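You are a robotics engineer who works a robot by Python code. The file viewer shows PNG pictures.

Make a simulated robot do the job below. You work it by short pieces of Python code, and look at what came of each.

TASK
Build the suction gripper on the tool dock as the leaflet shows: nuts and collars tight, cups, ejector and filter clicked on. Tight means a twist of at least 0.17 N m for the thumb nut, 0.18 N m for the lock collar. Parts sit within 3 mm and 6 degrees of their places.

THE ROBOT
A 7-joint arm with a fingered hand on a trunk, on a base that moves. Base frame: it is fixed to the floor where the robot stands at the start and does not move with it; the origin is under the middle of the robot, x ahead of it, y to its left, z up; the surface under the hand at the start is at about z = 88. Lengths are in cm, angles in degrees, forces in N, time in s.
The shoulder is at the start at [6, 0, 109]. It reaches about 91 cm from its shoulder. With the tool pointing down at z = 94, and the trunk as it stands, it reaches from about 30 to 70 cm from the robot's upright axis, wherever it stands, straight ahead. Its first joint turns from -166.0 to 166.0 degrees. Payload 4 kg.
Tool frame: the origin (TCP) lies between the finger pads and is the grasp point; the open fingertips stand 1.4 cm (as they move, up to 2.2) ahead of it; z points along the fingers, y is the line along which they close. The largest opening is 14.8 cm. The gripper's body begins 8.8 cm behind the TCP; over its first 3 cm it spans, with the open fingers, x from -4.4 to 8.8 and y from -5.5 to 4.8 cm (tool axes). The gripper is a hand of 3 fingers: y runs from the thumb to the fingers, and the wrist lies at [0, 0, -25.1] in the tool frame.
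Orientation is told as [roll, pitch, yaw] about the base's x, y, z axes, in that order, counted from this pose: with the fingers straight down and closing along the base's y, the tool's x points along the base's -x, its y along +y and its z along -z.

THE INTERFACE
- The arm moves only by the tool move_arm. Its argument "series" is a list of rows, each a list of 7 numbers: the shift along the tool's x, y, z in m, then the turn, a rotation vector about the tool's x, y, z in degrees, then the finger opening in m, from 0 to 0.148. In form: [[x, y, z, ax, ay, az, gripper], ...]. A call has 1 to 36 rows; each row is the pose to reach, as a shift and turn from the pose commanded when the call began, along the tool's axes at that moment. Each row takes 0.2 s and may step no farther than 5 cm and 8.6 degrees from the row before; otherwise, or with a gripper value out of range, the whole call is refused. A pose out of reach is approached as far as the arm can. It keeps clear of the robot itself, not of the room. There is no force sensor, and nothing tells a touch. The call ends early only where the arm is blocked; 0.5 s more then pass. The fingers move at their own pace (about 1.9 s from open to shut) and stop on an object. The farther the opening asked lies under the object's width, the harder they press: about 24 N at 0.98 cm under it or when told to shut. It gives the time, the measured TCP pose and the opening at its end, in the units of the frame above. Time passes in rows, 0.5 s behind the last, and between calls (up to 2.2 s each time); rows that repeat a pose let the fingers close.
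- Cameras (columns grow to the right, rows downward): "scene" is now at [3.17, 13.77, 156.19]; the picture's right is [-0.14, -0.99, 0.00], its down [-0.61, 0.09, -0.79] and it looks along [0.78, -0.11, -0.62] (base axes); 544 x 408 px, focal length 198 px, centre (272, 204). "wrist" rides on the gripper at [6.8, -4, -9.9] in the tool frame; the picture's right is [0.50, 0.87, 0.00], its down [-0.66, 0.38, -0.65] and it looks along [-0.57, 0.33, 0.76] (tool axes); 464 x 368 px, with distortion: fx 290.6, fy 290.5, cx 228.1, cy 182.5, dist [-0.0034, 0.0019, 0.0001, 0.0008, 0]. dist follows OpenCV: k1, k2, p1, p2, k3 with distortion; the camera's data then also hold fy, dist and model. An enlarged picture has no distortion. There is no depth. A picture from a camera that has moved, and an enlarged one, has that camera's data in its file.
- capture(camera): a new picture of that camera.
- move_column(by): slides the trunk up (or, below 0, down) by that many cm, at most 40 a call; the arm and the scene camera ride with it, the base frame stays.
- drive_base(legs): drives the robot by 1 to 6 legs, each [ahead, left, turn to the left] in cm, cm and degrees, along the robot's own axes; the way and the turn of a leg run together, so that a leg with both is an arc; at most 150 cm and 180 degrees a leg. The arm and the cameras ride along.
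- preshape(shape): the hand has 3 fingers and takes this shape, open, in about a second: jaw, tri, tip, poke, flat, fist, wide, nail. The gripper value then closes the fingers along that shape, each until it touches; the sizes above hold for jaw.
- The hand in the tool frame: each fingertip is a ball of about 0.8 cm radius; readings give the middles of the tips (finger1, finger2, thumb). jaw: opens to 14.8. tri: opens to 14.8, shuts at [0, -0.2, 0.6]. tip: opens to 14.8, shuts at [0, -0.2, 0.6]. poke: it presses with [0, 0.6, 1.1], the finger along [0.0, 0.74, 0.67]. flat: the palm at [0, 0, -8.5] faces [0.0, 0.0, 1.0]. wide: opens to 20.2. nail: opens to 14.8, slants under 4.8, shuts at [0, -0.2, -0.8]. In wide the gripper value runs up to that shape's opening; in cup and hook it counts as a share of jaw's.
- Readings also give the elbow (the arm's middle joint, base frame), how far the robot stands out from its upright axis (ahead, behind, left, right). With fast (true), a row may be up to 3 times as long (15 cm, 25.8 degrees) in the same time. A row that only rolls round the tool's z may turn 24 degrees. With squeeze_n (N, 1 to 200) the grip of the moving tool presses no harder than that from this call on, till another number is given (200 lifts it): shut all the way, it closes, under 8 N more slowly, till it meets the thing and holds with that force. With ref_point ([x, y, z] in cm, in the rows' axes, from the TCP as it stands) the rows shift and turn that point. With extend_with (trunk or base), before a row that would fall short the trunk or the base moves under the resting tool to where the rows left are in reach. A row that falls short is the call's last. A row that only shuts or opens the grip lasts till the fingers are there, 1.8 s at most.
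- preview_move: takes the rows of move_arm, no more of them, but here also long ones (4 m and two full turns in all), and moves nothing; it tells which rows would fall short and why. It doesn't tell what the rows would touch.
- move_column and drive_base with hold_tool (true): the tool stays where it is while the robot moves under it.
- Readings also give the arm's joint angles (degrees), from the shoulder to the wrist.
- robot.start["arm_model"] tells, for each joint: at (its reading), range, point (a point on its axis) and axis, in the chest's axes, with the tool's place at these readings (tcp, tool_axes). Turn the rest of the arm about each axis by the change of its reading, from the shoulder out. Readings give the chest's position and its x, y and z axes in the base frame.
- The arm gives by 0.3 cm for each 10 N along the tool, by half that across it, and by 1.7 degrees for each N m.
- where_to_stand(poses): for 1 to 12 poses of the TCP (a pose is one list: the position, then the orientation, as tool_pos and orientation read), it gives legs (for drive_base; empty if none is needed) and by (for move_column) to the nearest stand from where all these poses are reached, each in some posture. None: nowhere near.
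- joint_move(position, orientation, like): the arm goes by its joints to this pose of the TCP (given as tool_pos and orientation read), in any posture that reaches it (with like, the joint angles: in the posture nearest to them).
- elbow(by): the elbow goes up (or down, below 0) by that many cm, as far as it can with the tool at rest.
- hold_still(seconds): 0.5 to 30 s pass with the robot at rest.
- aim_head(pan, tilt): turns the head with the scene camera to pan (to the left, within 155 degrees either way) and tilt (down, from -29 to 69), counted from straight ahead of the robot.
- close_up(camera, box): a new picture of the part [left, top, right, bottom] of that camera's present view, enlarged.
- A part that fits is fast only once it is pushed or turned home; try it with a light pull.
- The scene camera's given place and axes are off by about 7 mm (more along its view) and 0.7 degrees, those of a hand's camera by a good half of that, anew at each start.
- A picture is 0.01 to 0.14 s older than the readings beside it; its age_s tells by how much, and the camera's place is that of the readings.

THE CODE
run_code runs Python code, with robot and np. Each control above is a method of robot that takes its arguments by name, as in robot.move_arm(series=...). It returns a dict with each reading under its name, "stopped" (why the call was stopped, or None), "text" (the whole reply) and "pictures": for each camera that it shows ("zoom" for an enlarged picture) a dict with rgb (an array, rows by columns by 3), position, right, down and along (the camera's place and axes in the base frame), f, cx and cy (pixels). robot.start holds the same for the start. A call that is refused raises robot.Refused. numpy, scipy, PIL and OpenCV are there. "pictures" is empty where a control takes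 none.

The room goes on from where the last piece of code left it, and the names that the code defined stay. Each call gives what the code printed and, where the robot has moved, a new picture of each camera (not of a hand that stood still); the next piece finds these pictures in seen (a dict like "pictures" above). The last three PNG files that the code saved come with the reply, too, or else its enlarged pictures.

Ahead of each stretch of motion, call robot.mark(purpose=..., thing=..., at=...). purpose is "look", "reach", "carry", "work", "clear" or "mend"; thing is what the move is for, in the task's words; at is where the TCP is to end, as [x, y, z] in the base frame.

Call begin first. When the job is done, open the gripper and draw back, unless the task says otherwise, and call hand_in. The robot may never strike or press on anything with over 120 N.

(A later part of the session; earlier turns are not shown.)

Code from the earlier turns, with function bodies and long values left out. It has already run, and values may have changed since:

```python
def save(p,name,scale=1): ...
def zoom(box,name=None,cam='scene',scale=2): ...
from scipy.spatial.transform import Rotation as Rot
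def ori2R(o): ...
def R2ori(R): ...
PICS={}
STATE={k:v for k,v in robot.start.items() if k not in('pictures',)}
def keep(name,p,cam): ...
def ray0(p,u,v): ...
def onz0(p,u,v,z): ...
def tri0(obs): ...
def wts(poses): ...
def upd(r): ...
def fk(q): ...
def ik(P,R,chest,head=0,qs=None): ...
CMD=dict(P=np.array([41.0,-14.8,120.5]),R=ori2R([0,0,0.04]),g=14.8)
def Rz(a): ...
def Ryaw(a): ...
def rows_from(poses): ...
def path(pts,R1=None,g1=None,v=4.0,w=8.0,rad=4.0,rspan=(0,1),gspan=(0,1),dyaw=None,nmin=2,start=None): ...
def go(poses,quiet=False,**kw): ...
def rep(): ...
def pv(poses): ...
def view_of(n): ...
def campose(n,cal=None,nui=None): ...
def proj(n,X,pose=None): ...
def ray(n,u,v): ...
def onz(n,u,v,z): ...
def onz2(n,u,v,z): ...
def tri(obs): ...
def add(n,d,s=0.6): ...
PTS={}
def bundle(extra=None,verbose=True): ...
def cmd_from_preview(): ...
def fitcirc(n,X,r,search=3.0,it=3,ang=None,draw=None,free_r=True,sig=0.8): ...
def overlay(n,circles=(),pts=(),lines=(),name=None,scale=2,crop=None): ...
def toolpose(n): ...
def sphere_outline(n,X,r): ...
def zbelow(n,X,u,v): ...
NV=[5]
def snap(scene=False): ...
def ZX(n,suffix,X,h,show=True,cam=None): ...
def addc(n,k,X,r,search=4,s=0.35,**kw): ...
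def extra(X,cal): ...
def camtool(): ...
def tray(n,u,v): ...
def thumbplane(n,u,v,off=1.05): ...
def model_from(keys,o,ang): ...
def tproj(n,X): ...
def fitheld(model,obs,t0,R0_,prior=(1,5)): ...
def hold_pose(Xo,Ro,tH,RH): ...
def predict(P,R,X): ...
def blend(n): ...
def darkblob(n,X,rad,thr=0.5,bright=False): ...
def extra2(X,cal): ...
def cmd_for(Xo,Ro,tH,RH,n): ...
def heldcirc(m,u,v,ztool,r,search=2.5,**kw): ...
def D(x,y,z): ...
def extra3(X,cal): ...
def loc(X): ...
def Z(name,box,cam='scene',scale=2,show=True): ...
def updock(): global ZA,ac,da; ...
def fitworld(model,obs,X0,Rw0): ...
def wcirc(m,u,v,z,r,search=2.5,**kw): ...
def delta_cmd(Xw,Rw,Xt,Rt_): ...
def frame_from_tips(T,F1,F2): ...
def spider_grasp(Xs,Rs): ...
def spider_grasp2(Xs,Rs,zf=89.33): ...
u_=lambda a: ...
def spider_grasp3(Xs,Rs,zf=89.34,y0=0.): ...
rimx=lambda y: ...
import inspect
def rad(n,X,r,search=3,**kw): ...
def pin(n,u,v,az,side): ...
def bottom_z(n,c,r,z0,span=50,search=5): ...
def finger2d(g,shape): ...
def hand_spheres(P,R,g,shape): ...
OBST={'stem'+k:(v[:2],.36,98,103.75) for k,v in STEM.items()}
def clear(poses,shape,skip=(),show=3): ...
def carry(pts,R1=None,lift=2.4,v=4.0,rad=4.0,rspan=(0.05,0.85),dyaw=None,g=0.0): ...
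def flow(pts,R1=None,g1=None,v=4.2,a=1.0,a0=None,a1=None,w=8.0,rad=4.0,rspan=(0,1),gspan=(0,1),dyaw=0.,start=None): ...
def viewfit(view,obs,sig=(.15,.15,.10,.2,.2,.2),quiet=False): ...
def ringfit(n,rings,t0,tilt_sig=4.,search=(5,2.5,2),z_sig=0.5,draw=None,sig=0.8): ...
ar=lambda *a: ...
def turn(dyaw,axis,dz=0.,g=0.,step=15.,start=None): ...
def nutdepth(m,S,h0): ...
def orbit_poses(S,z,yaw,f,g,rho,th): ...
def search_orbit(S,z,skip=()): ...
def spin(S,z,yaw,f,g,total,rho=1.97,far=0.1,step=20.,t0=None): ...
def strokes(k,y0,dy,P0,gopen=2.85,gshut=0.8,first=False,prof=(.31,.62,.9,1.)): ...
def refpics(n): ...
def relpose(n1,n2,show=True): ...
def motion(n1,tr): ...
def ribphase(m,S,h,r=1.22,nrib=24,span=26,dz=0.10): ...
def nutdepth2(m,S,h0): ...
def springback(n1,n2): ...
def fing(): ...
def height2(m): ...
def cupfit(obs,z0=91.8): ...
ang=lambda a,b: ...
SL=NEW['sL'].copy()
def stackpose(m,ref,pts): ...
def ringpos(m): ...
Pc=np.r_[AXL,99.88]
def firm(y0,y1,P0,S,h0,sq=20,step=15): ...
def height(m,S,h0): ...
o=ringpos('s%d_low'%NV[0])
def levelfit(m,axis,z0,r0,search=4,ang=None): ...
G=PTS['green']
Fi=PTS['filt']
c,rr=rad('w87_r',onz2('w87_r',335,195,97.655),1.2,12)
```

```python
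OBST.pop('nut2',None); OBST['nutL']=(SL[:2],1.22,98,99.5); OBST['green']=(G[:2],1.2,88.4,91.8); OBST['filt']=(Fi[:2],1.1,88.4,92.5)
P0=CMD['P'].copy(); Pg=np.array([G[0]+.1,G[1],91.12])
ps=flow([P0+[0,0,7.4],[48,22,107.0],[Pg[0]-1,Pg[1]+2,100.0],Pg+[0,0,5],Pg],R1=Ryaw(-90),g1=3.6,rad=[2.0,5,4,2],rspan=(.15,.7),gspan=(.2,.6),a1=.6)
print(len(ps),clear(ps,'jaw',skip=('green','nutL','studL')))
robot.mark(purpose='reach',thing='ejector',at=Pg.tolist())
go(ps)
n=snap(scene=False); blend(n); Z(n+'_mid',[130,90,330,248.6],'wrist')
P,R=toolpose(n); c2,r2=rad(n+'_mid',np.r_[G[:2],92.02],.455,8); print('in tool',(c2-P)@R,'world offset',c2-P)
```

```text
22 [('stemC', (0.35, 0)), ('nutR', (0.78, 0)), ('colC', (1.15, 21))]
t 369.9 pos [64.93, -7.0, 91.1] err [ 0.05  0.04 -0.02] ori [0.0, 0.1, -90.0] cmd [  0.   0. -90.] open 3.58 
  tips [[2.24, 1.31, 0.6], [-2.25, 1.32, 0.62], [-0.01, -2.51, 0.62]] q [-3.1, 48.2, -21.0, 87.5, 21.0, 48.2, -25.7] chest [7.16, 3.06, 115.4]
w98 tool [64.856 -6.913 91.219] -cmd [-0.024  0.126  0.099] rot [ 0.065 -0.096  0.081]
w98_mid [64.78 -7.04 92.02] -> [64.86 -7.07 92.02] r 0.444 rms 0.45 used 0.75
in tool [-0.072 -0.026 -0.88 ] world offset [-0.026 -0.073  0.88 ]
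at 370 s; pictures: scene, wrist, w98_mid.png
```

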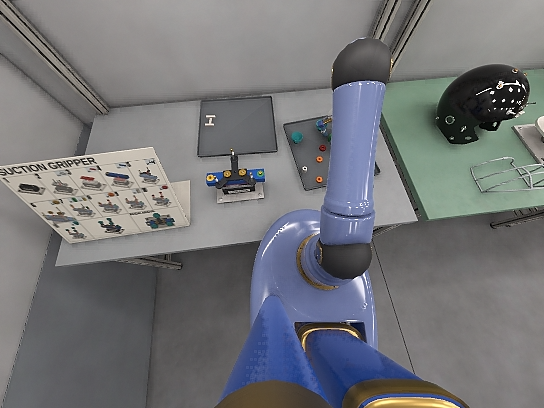

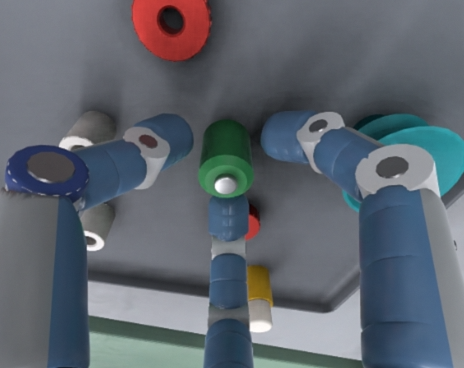

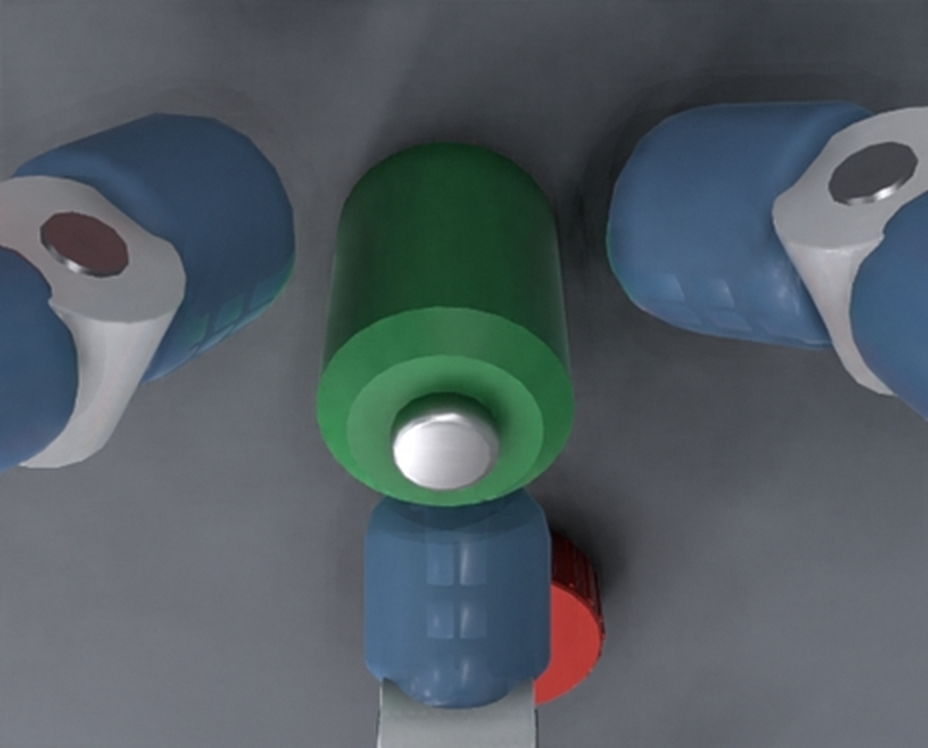

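```python
EJ=[(1.2,0,ar(-40,40,100,260)),(0.9,-0.3,None),(1.2,3.0,ar(-25,25))]
te,Re=ringfit('w98_mid',EJ,[-.07,-.03,-.35],draw='a.png')
Pg=CMD['P']+[-.02,-.05,0]
go([(Pg,CMD['R'],3.6),(Pg,CMD['R'],0.)],squeeze_n=12,quiet=True); print(STATE['opening'],STATE['fingertips'])
PG=np.r_[o['RG'][:2],98.62]; PY=np.r_[o['RY'][:2],98.62]
Ph=np.array([PG[0]+.05,PG[1]-.07,104.6])
robot.mark(purpose='carry',thing='ejector',at=[float(PG[0]),float(PG[1]),100.3])
ps=flow([Pg+[0,0,7],[54,7,106.5],[Ph[0],Ph[1],108.6],Ph],rad=[4,7,2.6],a0=.6,a1=.7)
print(len(ps),clear([(p,R,2.1) for p,R,g in ps],'jaw',skip=('green',)))
go(ps); OBST.pop('green')
n=snap(scene=True); blend(n)
Z(n+'_mid',[130,50,330,208.6],'wrist'); ZX('s'+n[1:],'dock',D(0,-6,101),25)
te,Re=ringfit(n+'_mid',EJ,te)
```

```text
w98_mid held [-0.13   0.023 -0.24  -0.037 -0.34 ] sd [0.007 0.004 0.01  0.149 0.113] inl [1.0, 0.82, 1.0]
1.96 [[1.5, 0.98, 0.48], [-1.56, 0.77, 0.55], [0.02, -1.72, 0.5]]
18 [('stemB', (1.84, 17)), ('colC', (1.91, 0)), ('cup2', (2.05, 0))]
t 375.3 pos [42.6, 22.52, 104.6] err [-0.13  0.09  0.  ] ori [0.0, 0.0, -90.0] cmd [  0.   0. -90.] open 2.02 
  tips [[1.5, 0.98, 0.48], [-1.34, 0.79, 0.54], [0.02, -1.72, 0.5]] q [-45.7, 8.7, -13.5, 122.5, 2.7, 49.1, 30.7] chest [7.16, 3.07, 115.4]
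w99 tool [ 42.607  22.501 104.649] -cmd [-0.124  0.073  0.049] rot [-0.057 -0.03   0.011]
w99_mid held [ 0.034  0.009 -0.341 -0.44  -1.521] sd [0.007 0.004 0.01  0.162 0.118] inl [0.98, 0.73, 0.92]
at 375 s; pictures: scene, wrist, a.png, w99_mid.png, s99_dock.png
```

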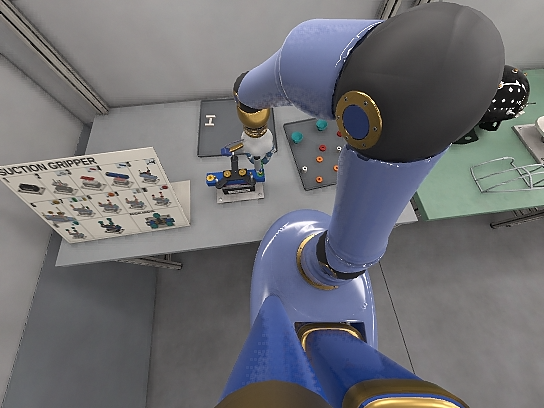

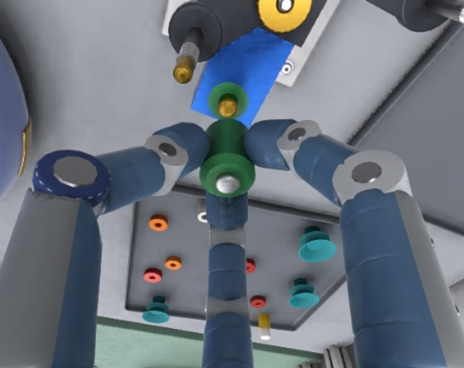

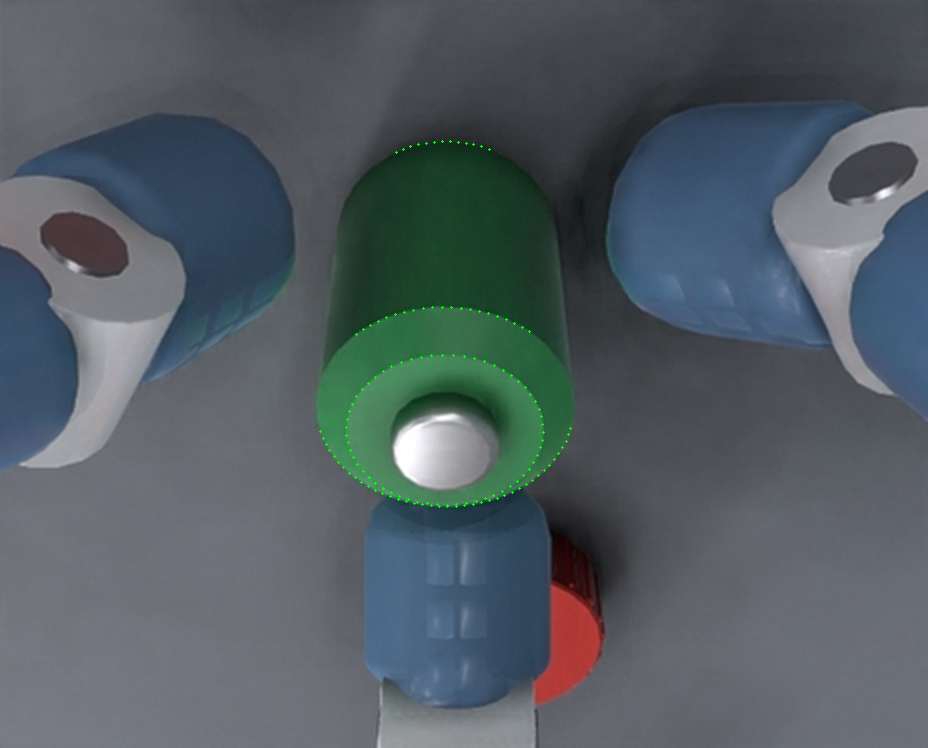

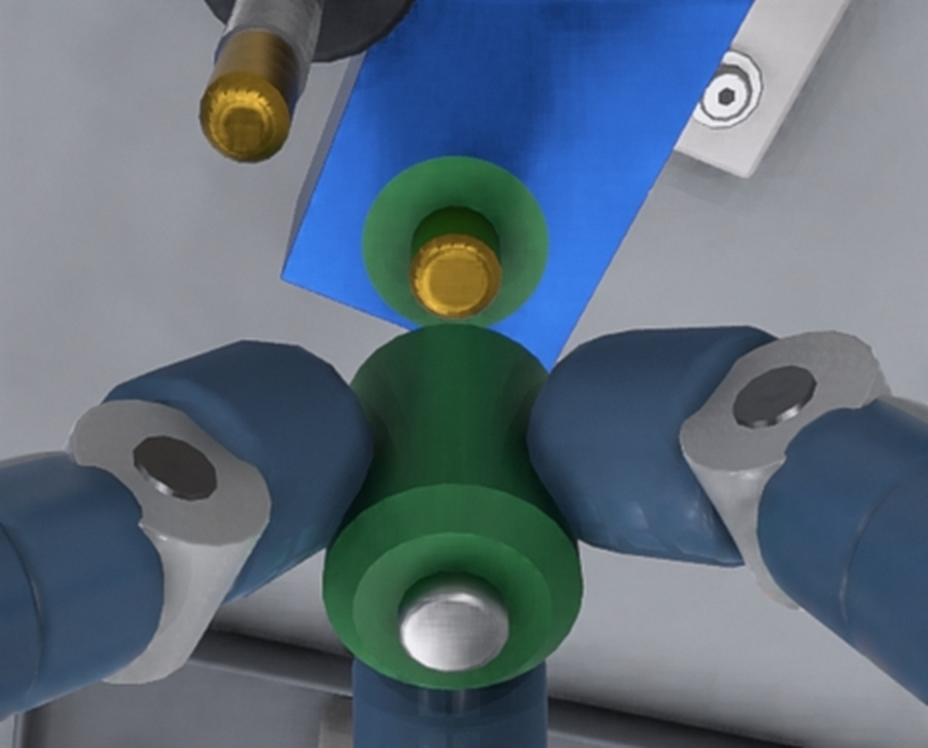

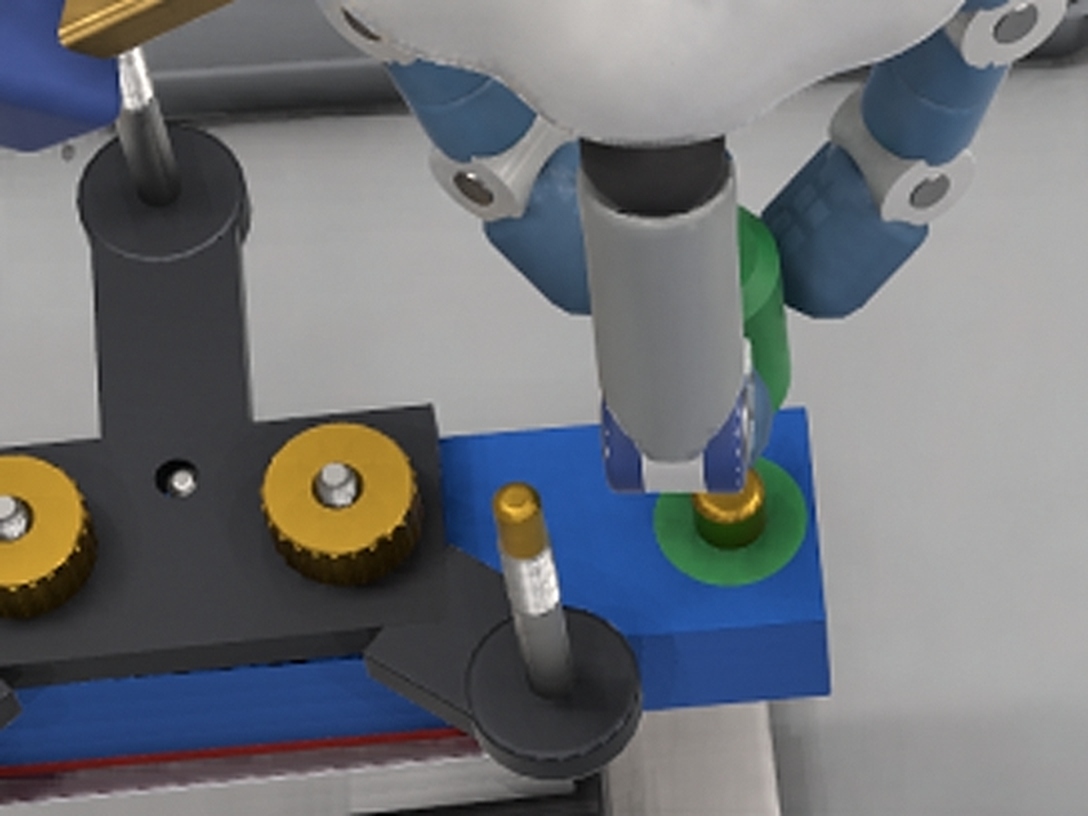

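```python
EJ=[(1.193,0,ar(-40,40,100,260)),(0.895,-0.3,None),(1.193,3.0,ar(-25,25))]
ringfit('w98_mid',EJ,[-.07,-.03,-.35]); te,Re=ringfit('w99_mid',EJ,te)
P,R=toolpose('w99'); c,rr=rad('w99_mid',np.r_[PG[:2],97.655],1.25,8); c2,r2=rad('w99_mid',onz2('w99_mid',456,278,98.62),.42,3)
foot=P+R@(te+Re@[0,0,3.0]); print('foot',foot,'port',c,c2,'tool-cmd',P-CMD['P'],'axis',R@Re@[0,0,1])
print('stem B',loc(onz2('w99_mid',244,126,103.97)),'screw',onz2('w99_mid',726,96,PTS['scFR'][2]),PTS['scFR'])
```

```text
w98_mid held [-0.096  0.004 -0.287 -0.126 -0.433] sd [0.007 0.004 0.01  0.15  0.116] inl [1.0, 0.78, 1.0]
w99_mid held [ 0.068 -0.01  -0.388 -0.489 -1.633] sd [0.007 0.004 0.01  0.162 0.119] inl [0.98, 0.73, 0.92]
w99_mid [42.68 22.5  97.66] -> [42.71 22.46 97.66] r 1.243 rms 0.20 used 0.88
w99_mid [42.7  22.5  98.62] -> [42.7  22.54 98.62] r 0.438 rms 0.41 used 0.53
foot [ 42.683  22.451 102.002] port [42.709 22.456 97.655] [42.704 22.536 98.62 ] tool-cmd [-0.063  0.041  0.012] axis [ 0.009 -0.029 -1.   ]
stem B [ -3.35   -5.661 103.97 ] screw [47.414 24.144 89.595] [47.412 24.207 89.595]
at 375 s; pictures: none, as the robot has not moved
```

```python
def upright(Rw):
    a=Rw@[0,0,1.]; v=np.cross(a,[0,0,-1.]); return Rot.from_rotvec(v/np.linalg.norm(v)*np.arcsin(np.linalg.norm(v))).as_matrix()@Rw
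Rw=R@Re; Pt,Rt=delta_cmd(foot,Rw,np.r_[c[0],c[1]+.01,98.02],upright(Rw)); print(Pt,R2ori(Rt))
go(flow([Pt+[0,0,2.2],Pt],R1=Rt,v=1.0,a=.5,a1=.1,rad=.6,rspan=(0,.45)))
n=snap(scene=True); blend(n)
Z(n+'_mid',[130,50,330,208.6],'wrist'); ZX('s'+n[1:],'dock',D(0,-6,101),25)
te2,Re2=ringfit(n+'_mid',EJ,te); P,R=toolpose(n); print('foot',P+R@(te2+Re2@[0,0,3.0]))
```

```text
[ 42.779  22.369 100.616] [ -0.499   1.652 -90.007]
t 377.4 pos [42.68, 22.46, 100.76] err [-0.1   0.09  0.14] ori [-0.6, 1.8, -90.0] cmd [ -0.5    1.65 -90.01] open 2.03 
  tips [[1.21, 0.68, 0.42], [-1.26, 0.64, 0.32], [0.0, -1.47, 0.38]] q [-43.5, 12.8, -12.8, 125.6, 6.9, 41.6, 25.9] chest [7.16, 3.06, 115.4]
w100 tool [ 42.747  22.403 100.765] -cmd [-0.032  0.034  0.149] rot [ 0.165 -0.161  0.056]
w100_mid held [ 0.056 -0.088 -0.503 -0.673 -1.704] sd [0.007 0.004 0.01  0.151 0.109] inl [0.92, 0.77, 1.0]
foot [42.673 22.443 98.195]
at 377 s; pictures: scene, wrist, w100_mid.png, s100_dock.png
```

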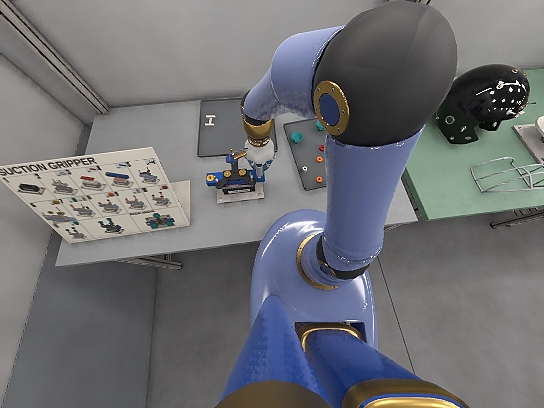

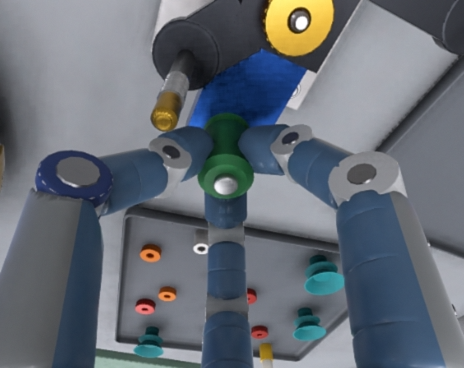

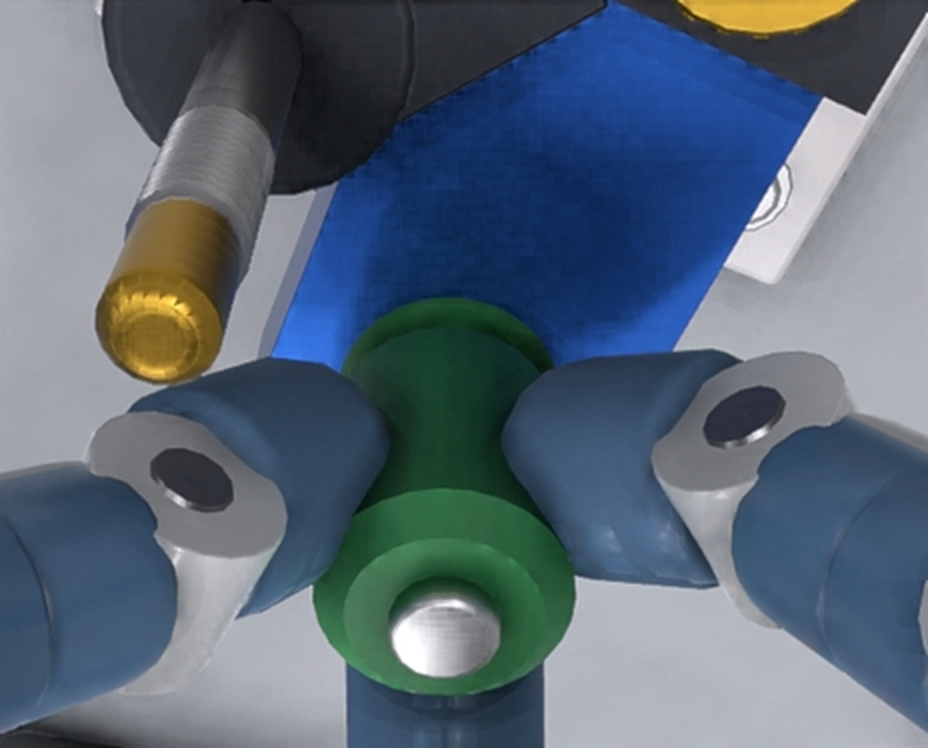

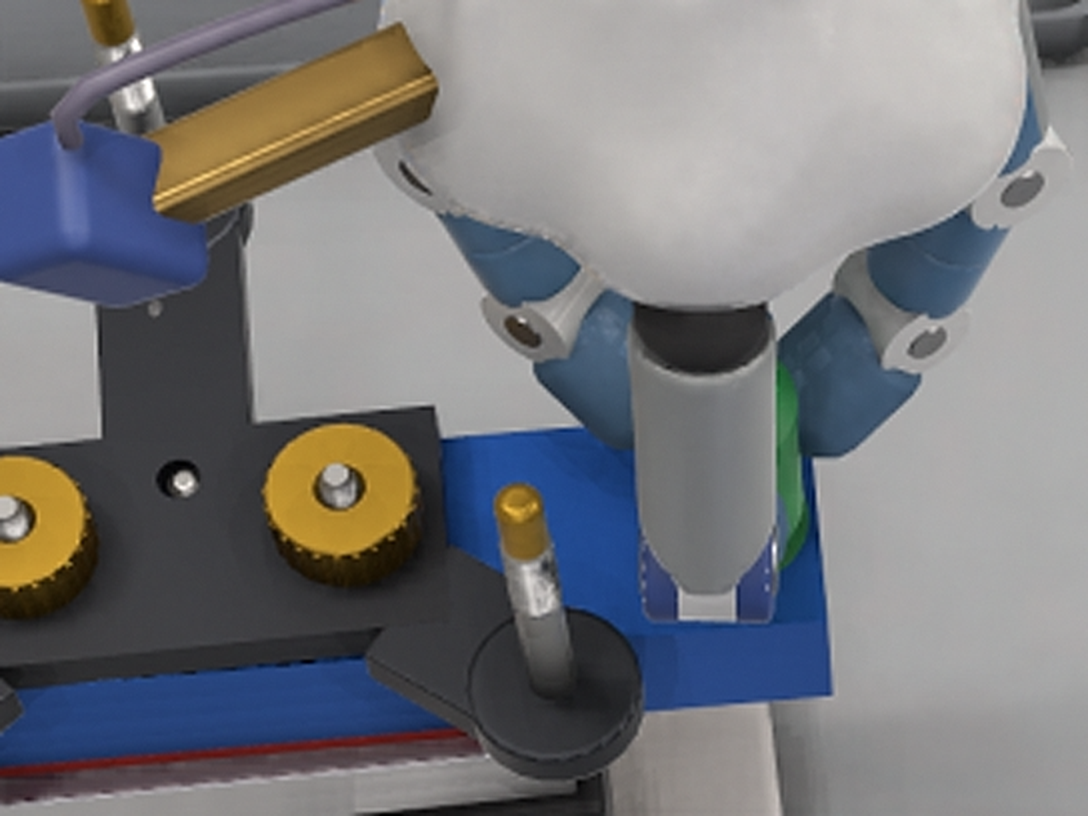

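```python
robot.mark(purpose='work',thing='ejector',at=(CMD['P']-[0,0,.5]).tolist())
def gap_ej(m):
    t,Rr=ringfit(m,EJ,te2); P,R=toolpose(m); f=P+R@(t+Rr@[0,0,3.0]); C=campose(m)[0]; a0=np.degrees(np.arctan2(C[1]-f[1],C[0]-f[0]))
    print('foot',f.round(2)); return t
P0=CMD['P'].copy(); R0=CMD['R']
go([(P0-[0,0,d],R0,0.) for d in (.17,.34,.5)],squeeze_n=16)
n=snap(scene=True); blend(n)
Z(n+'_mid',[130,50,330,208.6],'wrist'); ZX('s'+n[1:],'low',D(-1,0,95),32); te2=gap_ej(n+'_mid')
```

```text
t 378.3 pos [42.83, 22.37, 100.16] err [0.05 0.   0.04] ori [-0.5, 1.8, -90.0] cmd [0. 0. 0.] open 1.96 
  tips [[1.27, 0.72, 0.45], [-1.26, 0.64, 0.32], [-0.05, -1.34, 0.39]] q [-43.3, 13.5, -12.6, 125.9, 7.2, 40.6, 25.6] chest [7.16, 3.06, 115.4]
w101 tool [ 42.829  22.371 100.297] -cmd [0.05  0.003 0.181] rot [ 0.13  -0.128  0.125]
w101_mid held [ 0.156 -0.1   -0.618  1.005 -0.528] sd [0.009 0.004 0.013 0.199 0.149] inl [0.9, 0.82, 1.0]
foot [42.72 22.64 97.8 ]
at 378 s; pictures: scene, wrist, w101_mid.png, s101_low.png
```

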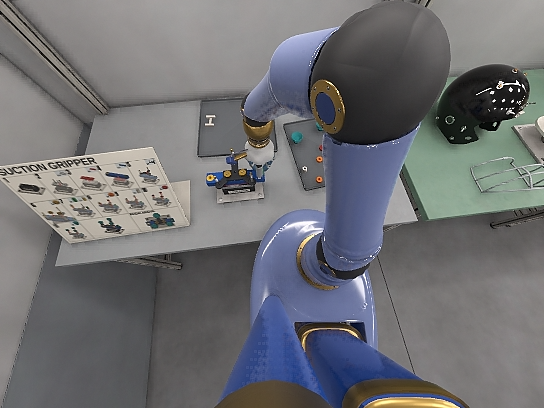

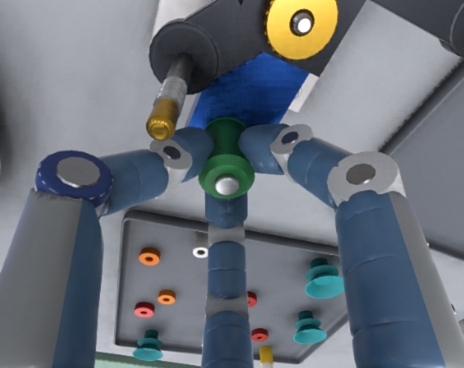

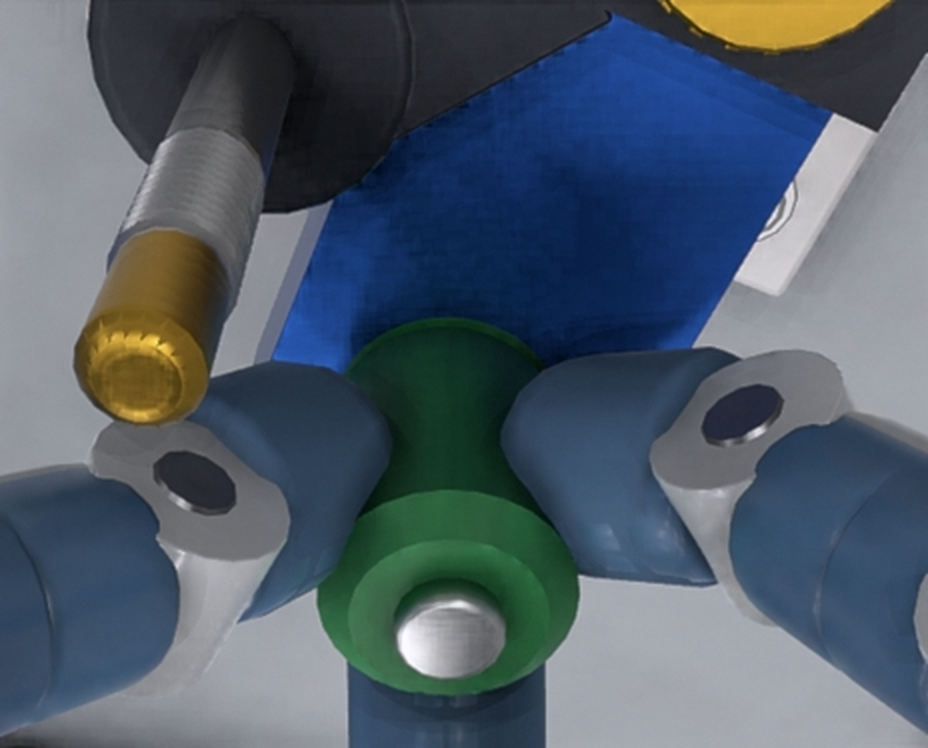

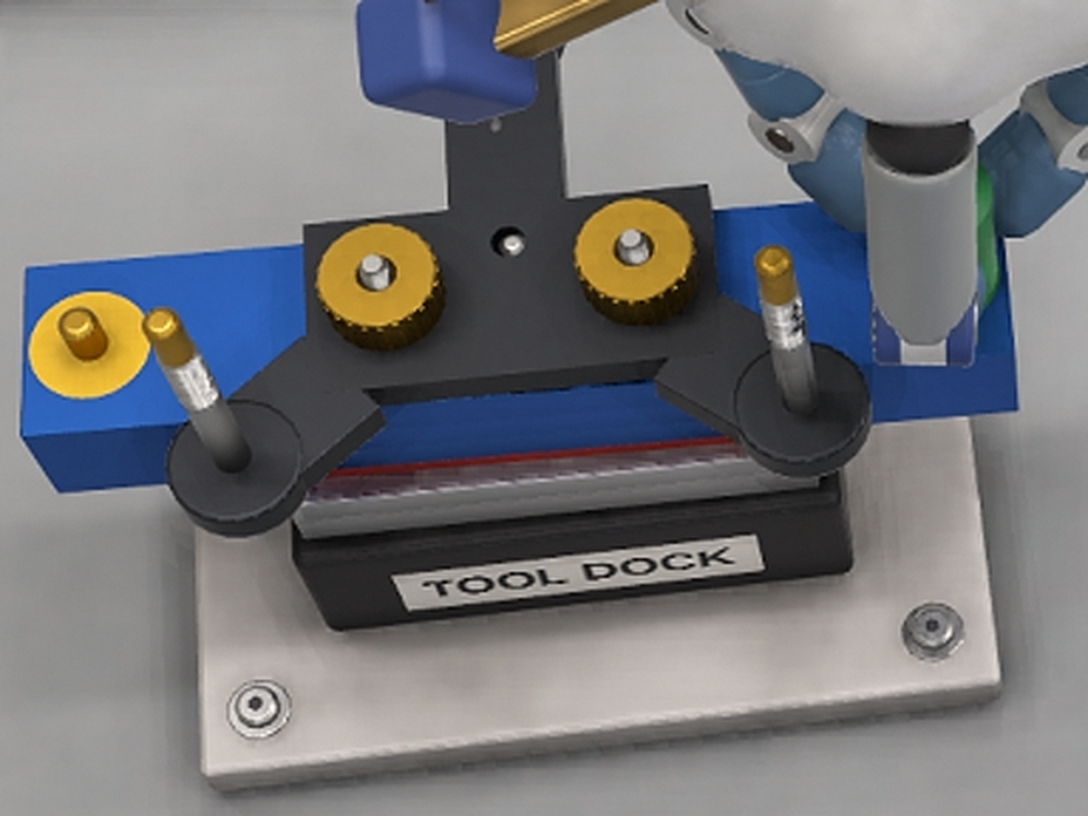

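```python
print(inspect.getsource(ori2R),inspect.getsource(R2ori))
R0=np.diag([-1.,1.,-1.]); print(R2ori(CMD['R']),R2ori(Ryaw(-90)))
del PICS['w101']['blend']; blend('w101'); gap_ej('w101_mid')
Z('w101_foot',[195,100,255,147.6],'wrist')
Pa=CMD['P'].copy(); Ra=CMD['R']
go([(Pa-[0,0,d],Ra,0.) for d in (.15,.3)])
n=snap(scene=True); blend(n)
Z(n+'_mid',[130,50,330,208.6],'wrist',show=False); Z(n+'_foot',[195,100,255,147.6],'wrist'); ZX('s'+n[1:],'low',D(-1,0,95),32); te2=gap_ej(n+'_mid')
```

```text
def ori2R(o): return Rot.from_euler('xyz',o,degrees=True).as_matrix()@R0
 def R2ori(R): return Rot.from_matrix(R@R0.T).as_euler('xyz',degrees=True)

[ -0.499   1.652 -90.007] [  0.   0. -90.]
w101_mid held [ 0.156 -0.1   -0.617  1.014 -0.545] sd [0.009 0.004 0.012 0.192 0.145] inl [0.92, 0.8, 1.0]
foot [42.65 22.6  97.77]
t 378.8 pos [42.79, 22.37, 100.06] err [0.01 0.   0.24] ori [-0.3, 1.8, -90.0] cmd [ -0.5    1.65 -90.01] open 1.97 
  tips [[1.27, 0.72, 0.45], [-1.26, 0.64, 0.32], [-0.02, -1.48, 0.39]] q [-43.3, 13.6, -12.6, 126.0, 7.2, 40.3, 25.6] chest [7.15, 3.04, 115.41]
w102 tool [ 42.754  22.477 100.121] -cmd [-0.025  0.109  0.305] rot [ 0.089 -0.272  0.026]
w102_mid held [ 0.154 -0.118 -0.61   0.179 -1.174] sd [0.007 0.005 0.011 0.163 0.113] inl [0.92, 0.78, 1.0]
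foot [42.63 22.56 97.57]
at 379 s; pictures: scene, wrist, w101_foot.png, w102_foot.png, s102_low.png
```

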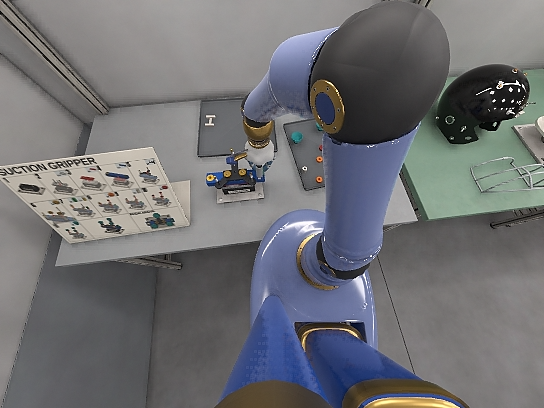

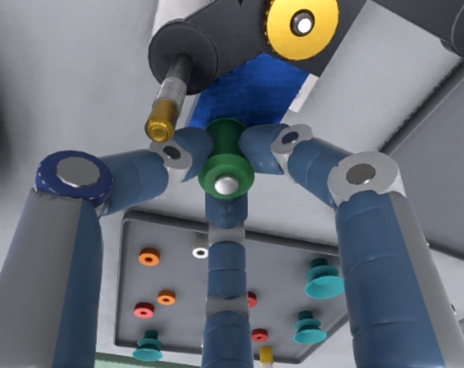

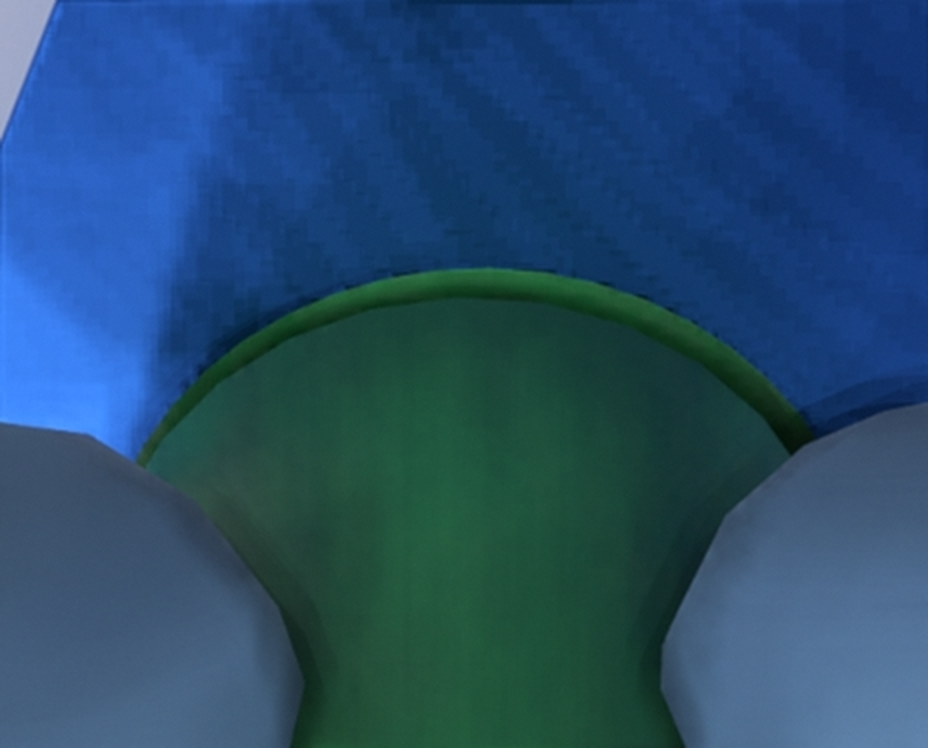

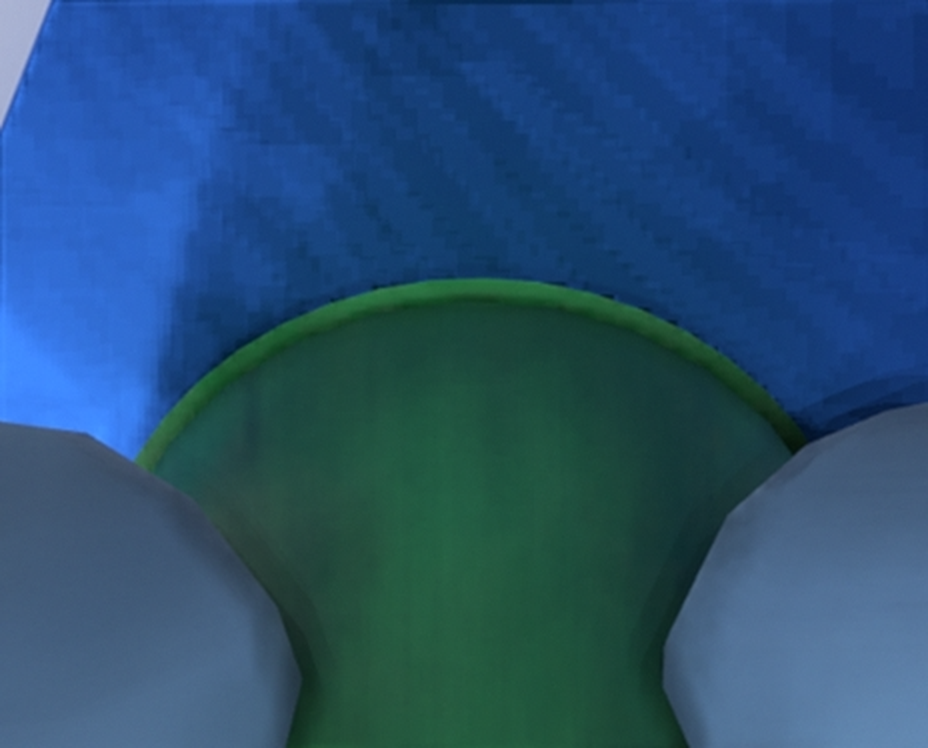

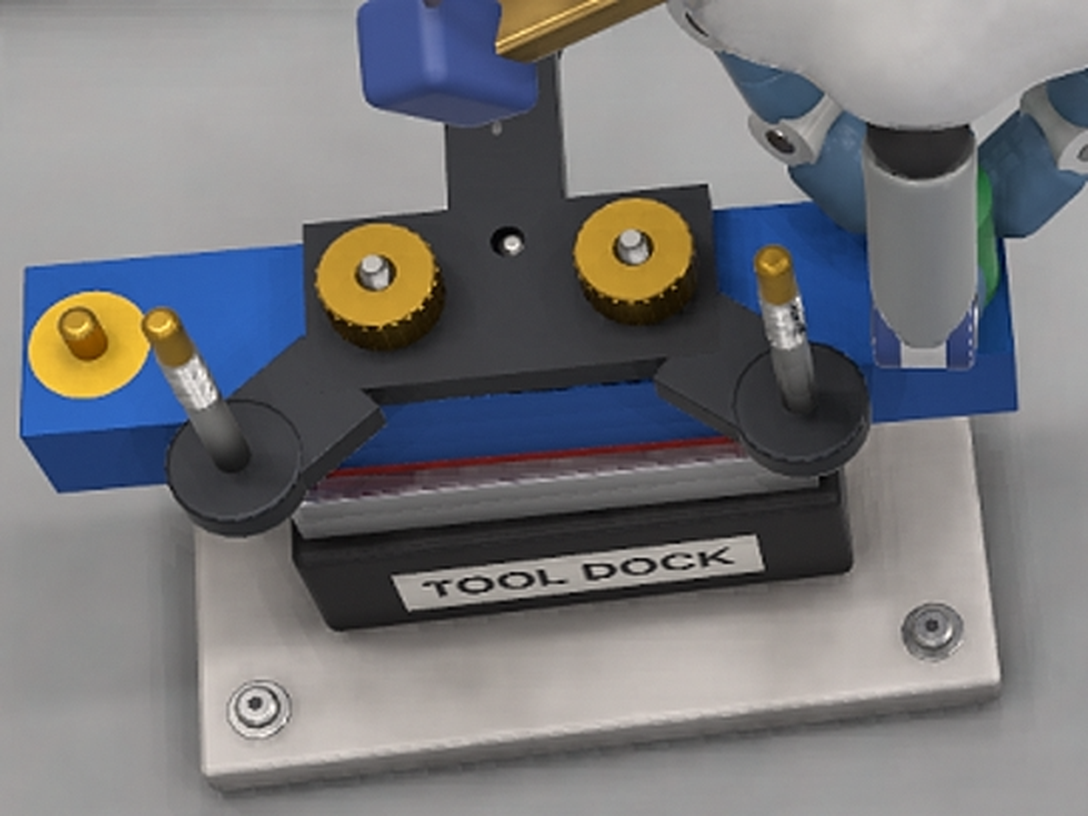

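```python
Pa=CMD['P'].copy()
go([(Pa+[0,0,d],Ra,0.) for d in (.25,.5)])
n=snap(scene=True); blend(n)
Z(n+'_mid',[130,50,330,208.6],'wrist',show=False); Z(n+'_foot',[195,100,255,147.6],'wrist'); ZX('s'+n[1:],'low',D(-1,0,95),32); te2=gap_ej(n+'_mid')
```

```text
t 379.4 pos [42.76, 22.38, 100.1] err [-0.02  0.01 -0.22] ori [-0.4, 1.7, -90.0] cmd [ -0.5    1.65 -90.01] open 1.96 
  tips [[1.27, 0.72, 0.45], [-1.26, 0.64, 0.32], [0.02, -1.39, 0.36]] q [-43.4, 13.4, -12.6, 126.0, 7.0, 40.5, 25.8] chest [7.19, 3.13, 115.37]
w103 tool [ 42.721  22.487 100.163] -cmd [-0.058  0.118 -0.153] rot [ 0.025 -0.194  0.035]
w103_mid held [ 0.145 -0.098 -0.576  0.034 -1.124] sd [0.007 0.004 0.011 0.17  0.112] inl [0.95, 0.75, 1.0]
foot [42.64 22.56 97.8 ]
at 379 s; pictures: scene, wrist, w103_foot.png, s103_low.png
```

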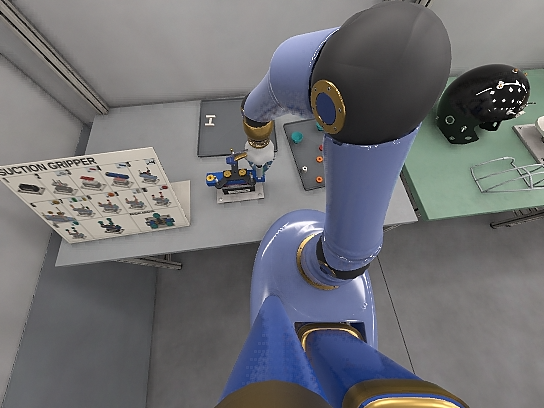

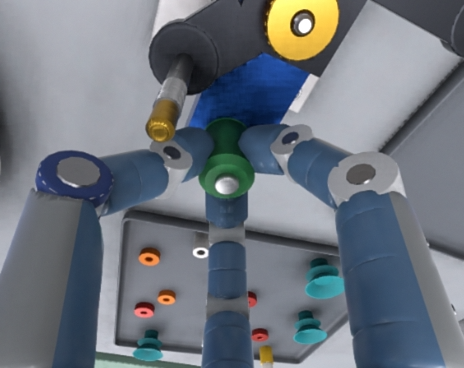

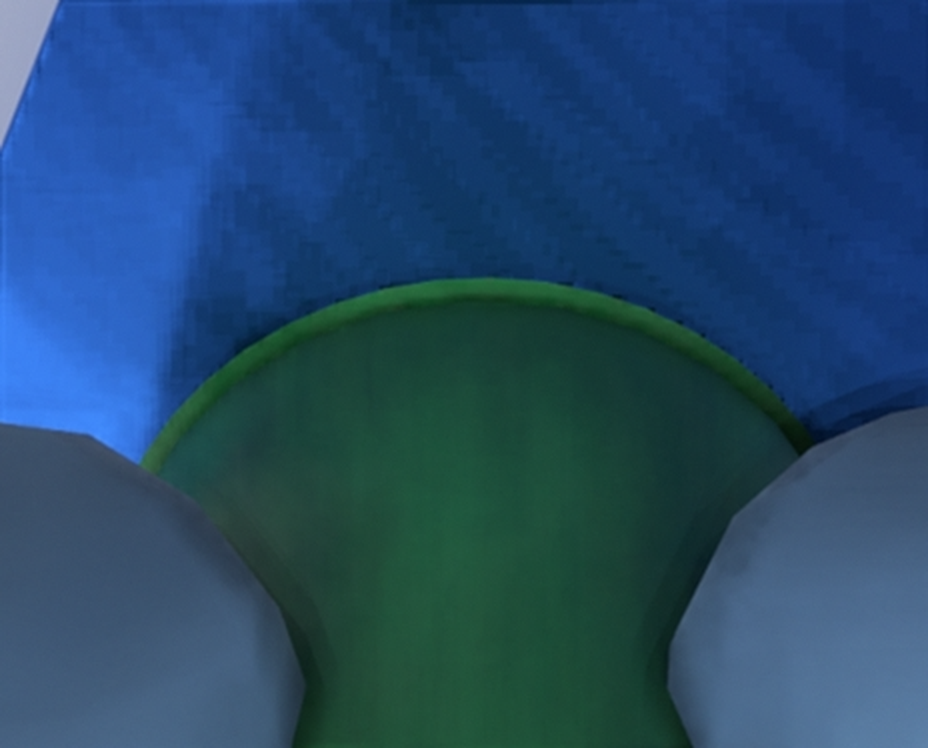

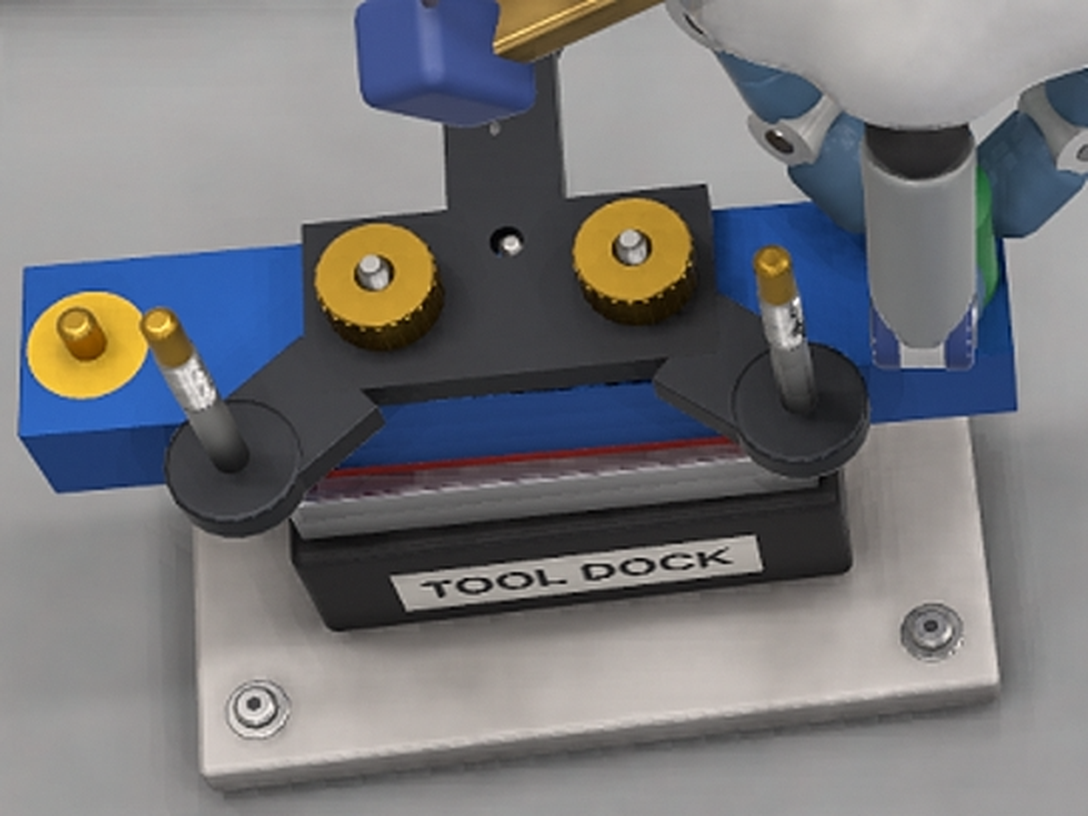

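```python
OBST['ejector']=(PG[:2],1.2,97.6,101.2)
Pa=CMD['P'].copy(); Pg=np.array([Fi[0]+.08,Fi[1]-.02,91.15])
robot.mark(purpose='clear',thing='ejector',at=(Pa+[0,0,5]).tolist())
st=(Pa-[0,0,.2],Ra,3.5)
ps=[st]+flow([Pa+[0,0,6.0],[52,9,104.5],[Pg[0]-1.5,Pg[1]+2,100.0],Pg+[0,0,5.5],Pg],R1=Ryaw(-46),g1=3.4,rad=[2.5,5,4,2],rspan=(.15,.8),a1=.6,start=st)
print(len(ps),clear(ps,'jaw',skip=('filt',)))
go(ps[:4],quiet=True) if False else None
robot.mark(purpose='reach',thing='filter',at=Pg.tolist())
go(ps)
n=snap(scene=True); blend(n); Z(n+'_mid',[130,90,330,248.6],'wrist'); ZX('s'+n[1:],'low',D(-1,0,95),32)
P,R=toolpose(n); c2,r2=rad(n+'_mid',np.r_[Fi[:2],92.5],.86,8); print('in tool',(c2-P)@R,'world offset',c2-P)
```

```text
23 [('ejector', (0.41, 1)), ('portG', (1.17, 0)), ('stemB', (1.4, 1))]
t 384.4 pos [72.83, -16.52, 91.04] err [ 0.04  0.06 -0.11] ori [0.0, -0.1, -45.9] cmd [  0.   0. -46.] open 3.52 
  tips [[2.19, 1.24, 0.6], [-2.09, 1.2, 0.61], [0.04, -2.43, 0.59]] q [11.8, 65.0, -15.2, 51.0, 15.1, 65.6, -68.7] chest [7.15, 3.1, 115.32]
w104 tool [ 72.669 -16.386  90.948] -cmd [-0.117  0.193 -0.202] rot [ 0.054 -0.073  0.083]
w104_mid [ 72.71 -16.56  92.5 ] -> [ 72.74 -16.58  92.5 ] r 0.893 rms 0.51 used 0.64
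in tool [-0.028 -0.068 -1.428] world offset [-0.031 -0.067  1.428]
at 384 s; pictures: scene, wrist, w104_mid.png, s104_low.png
```

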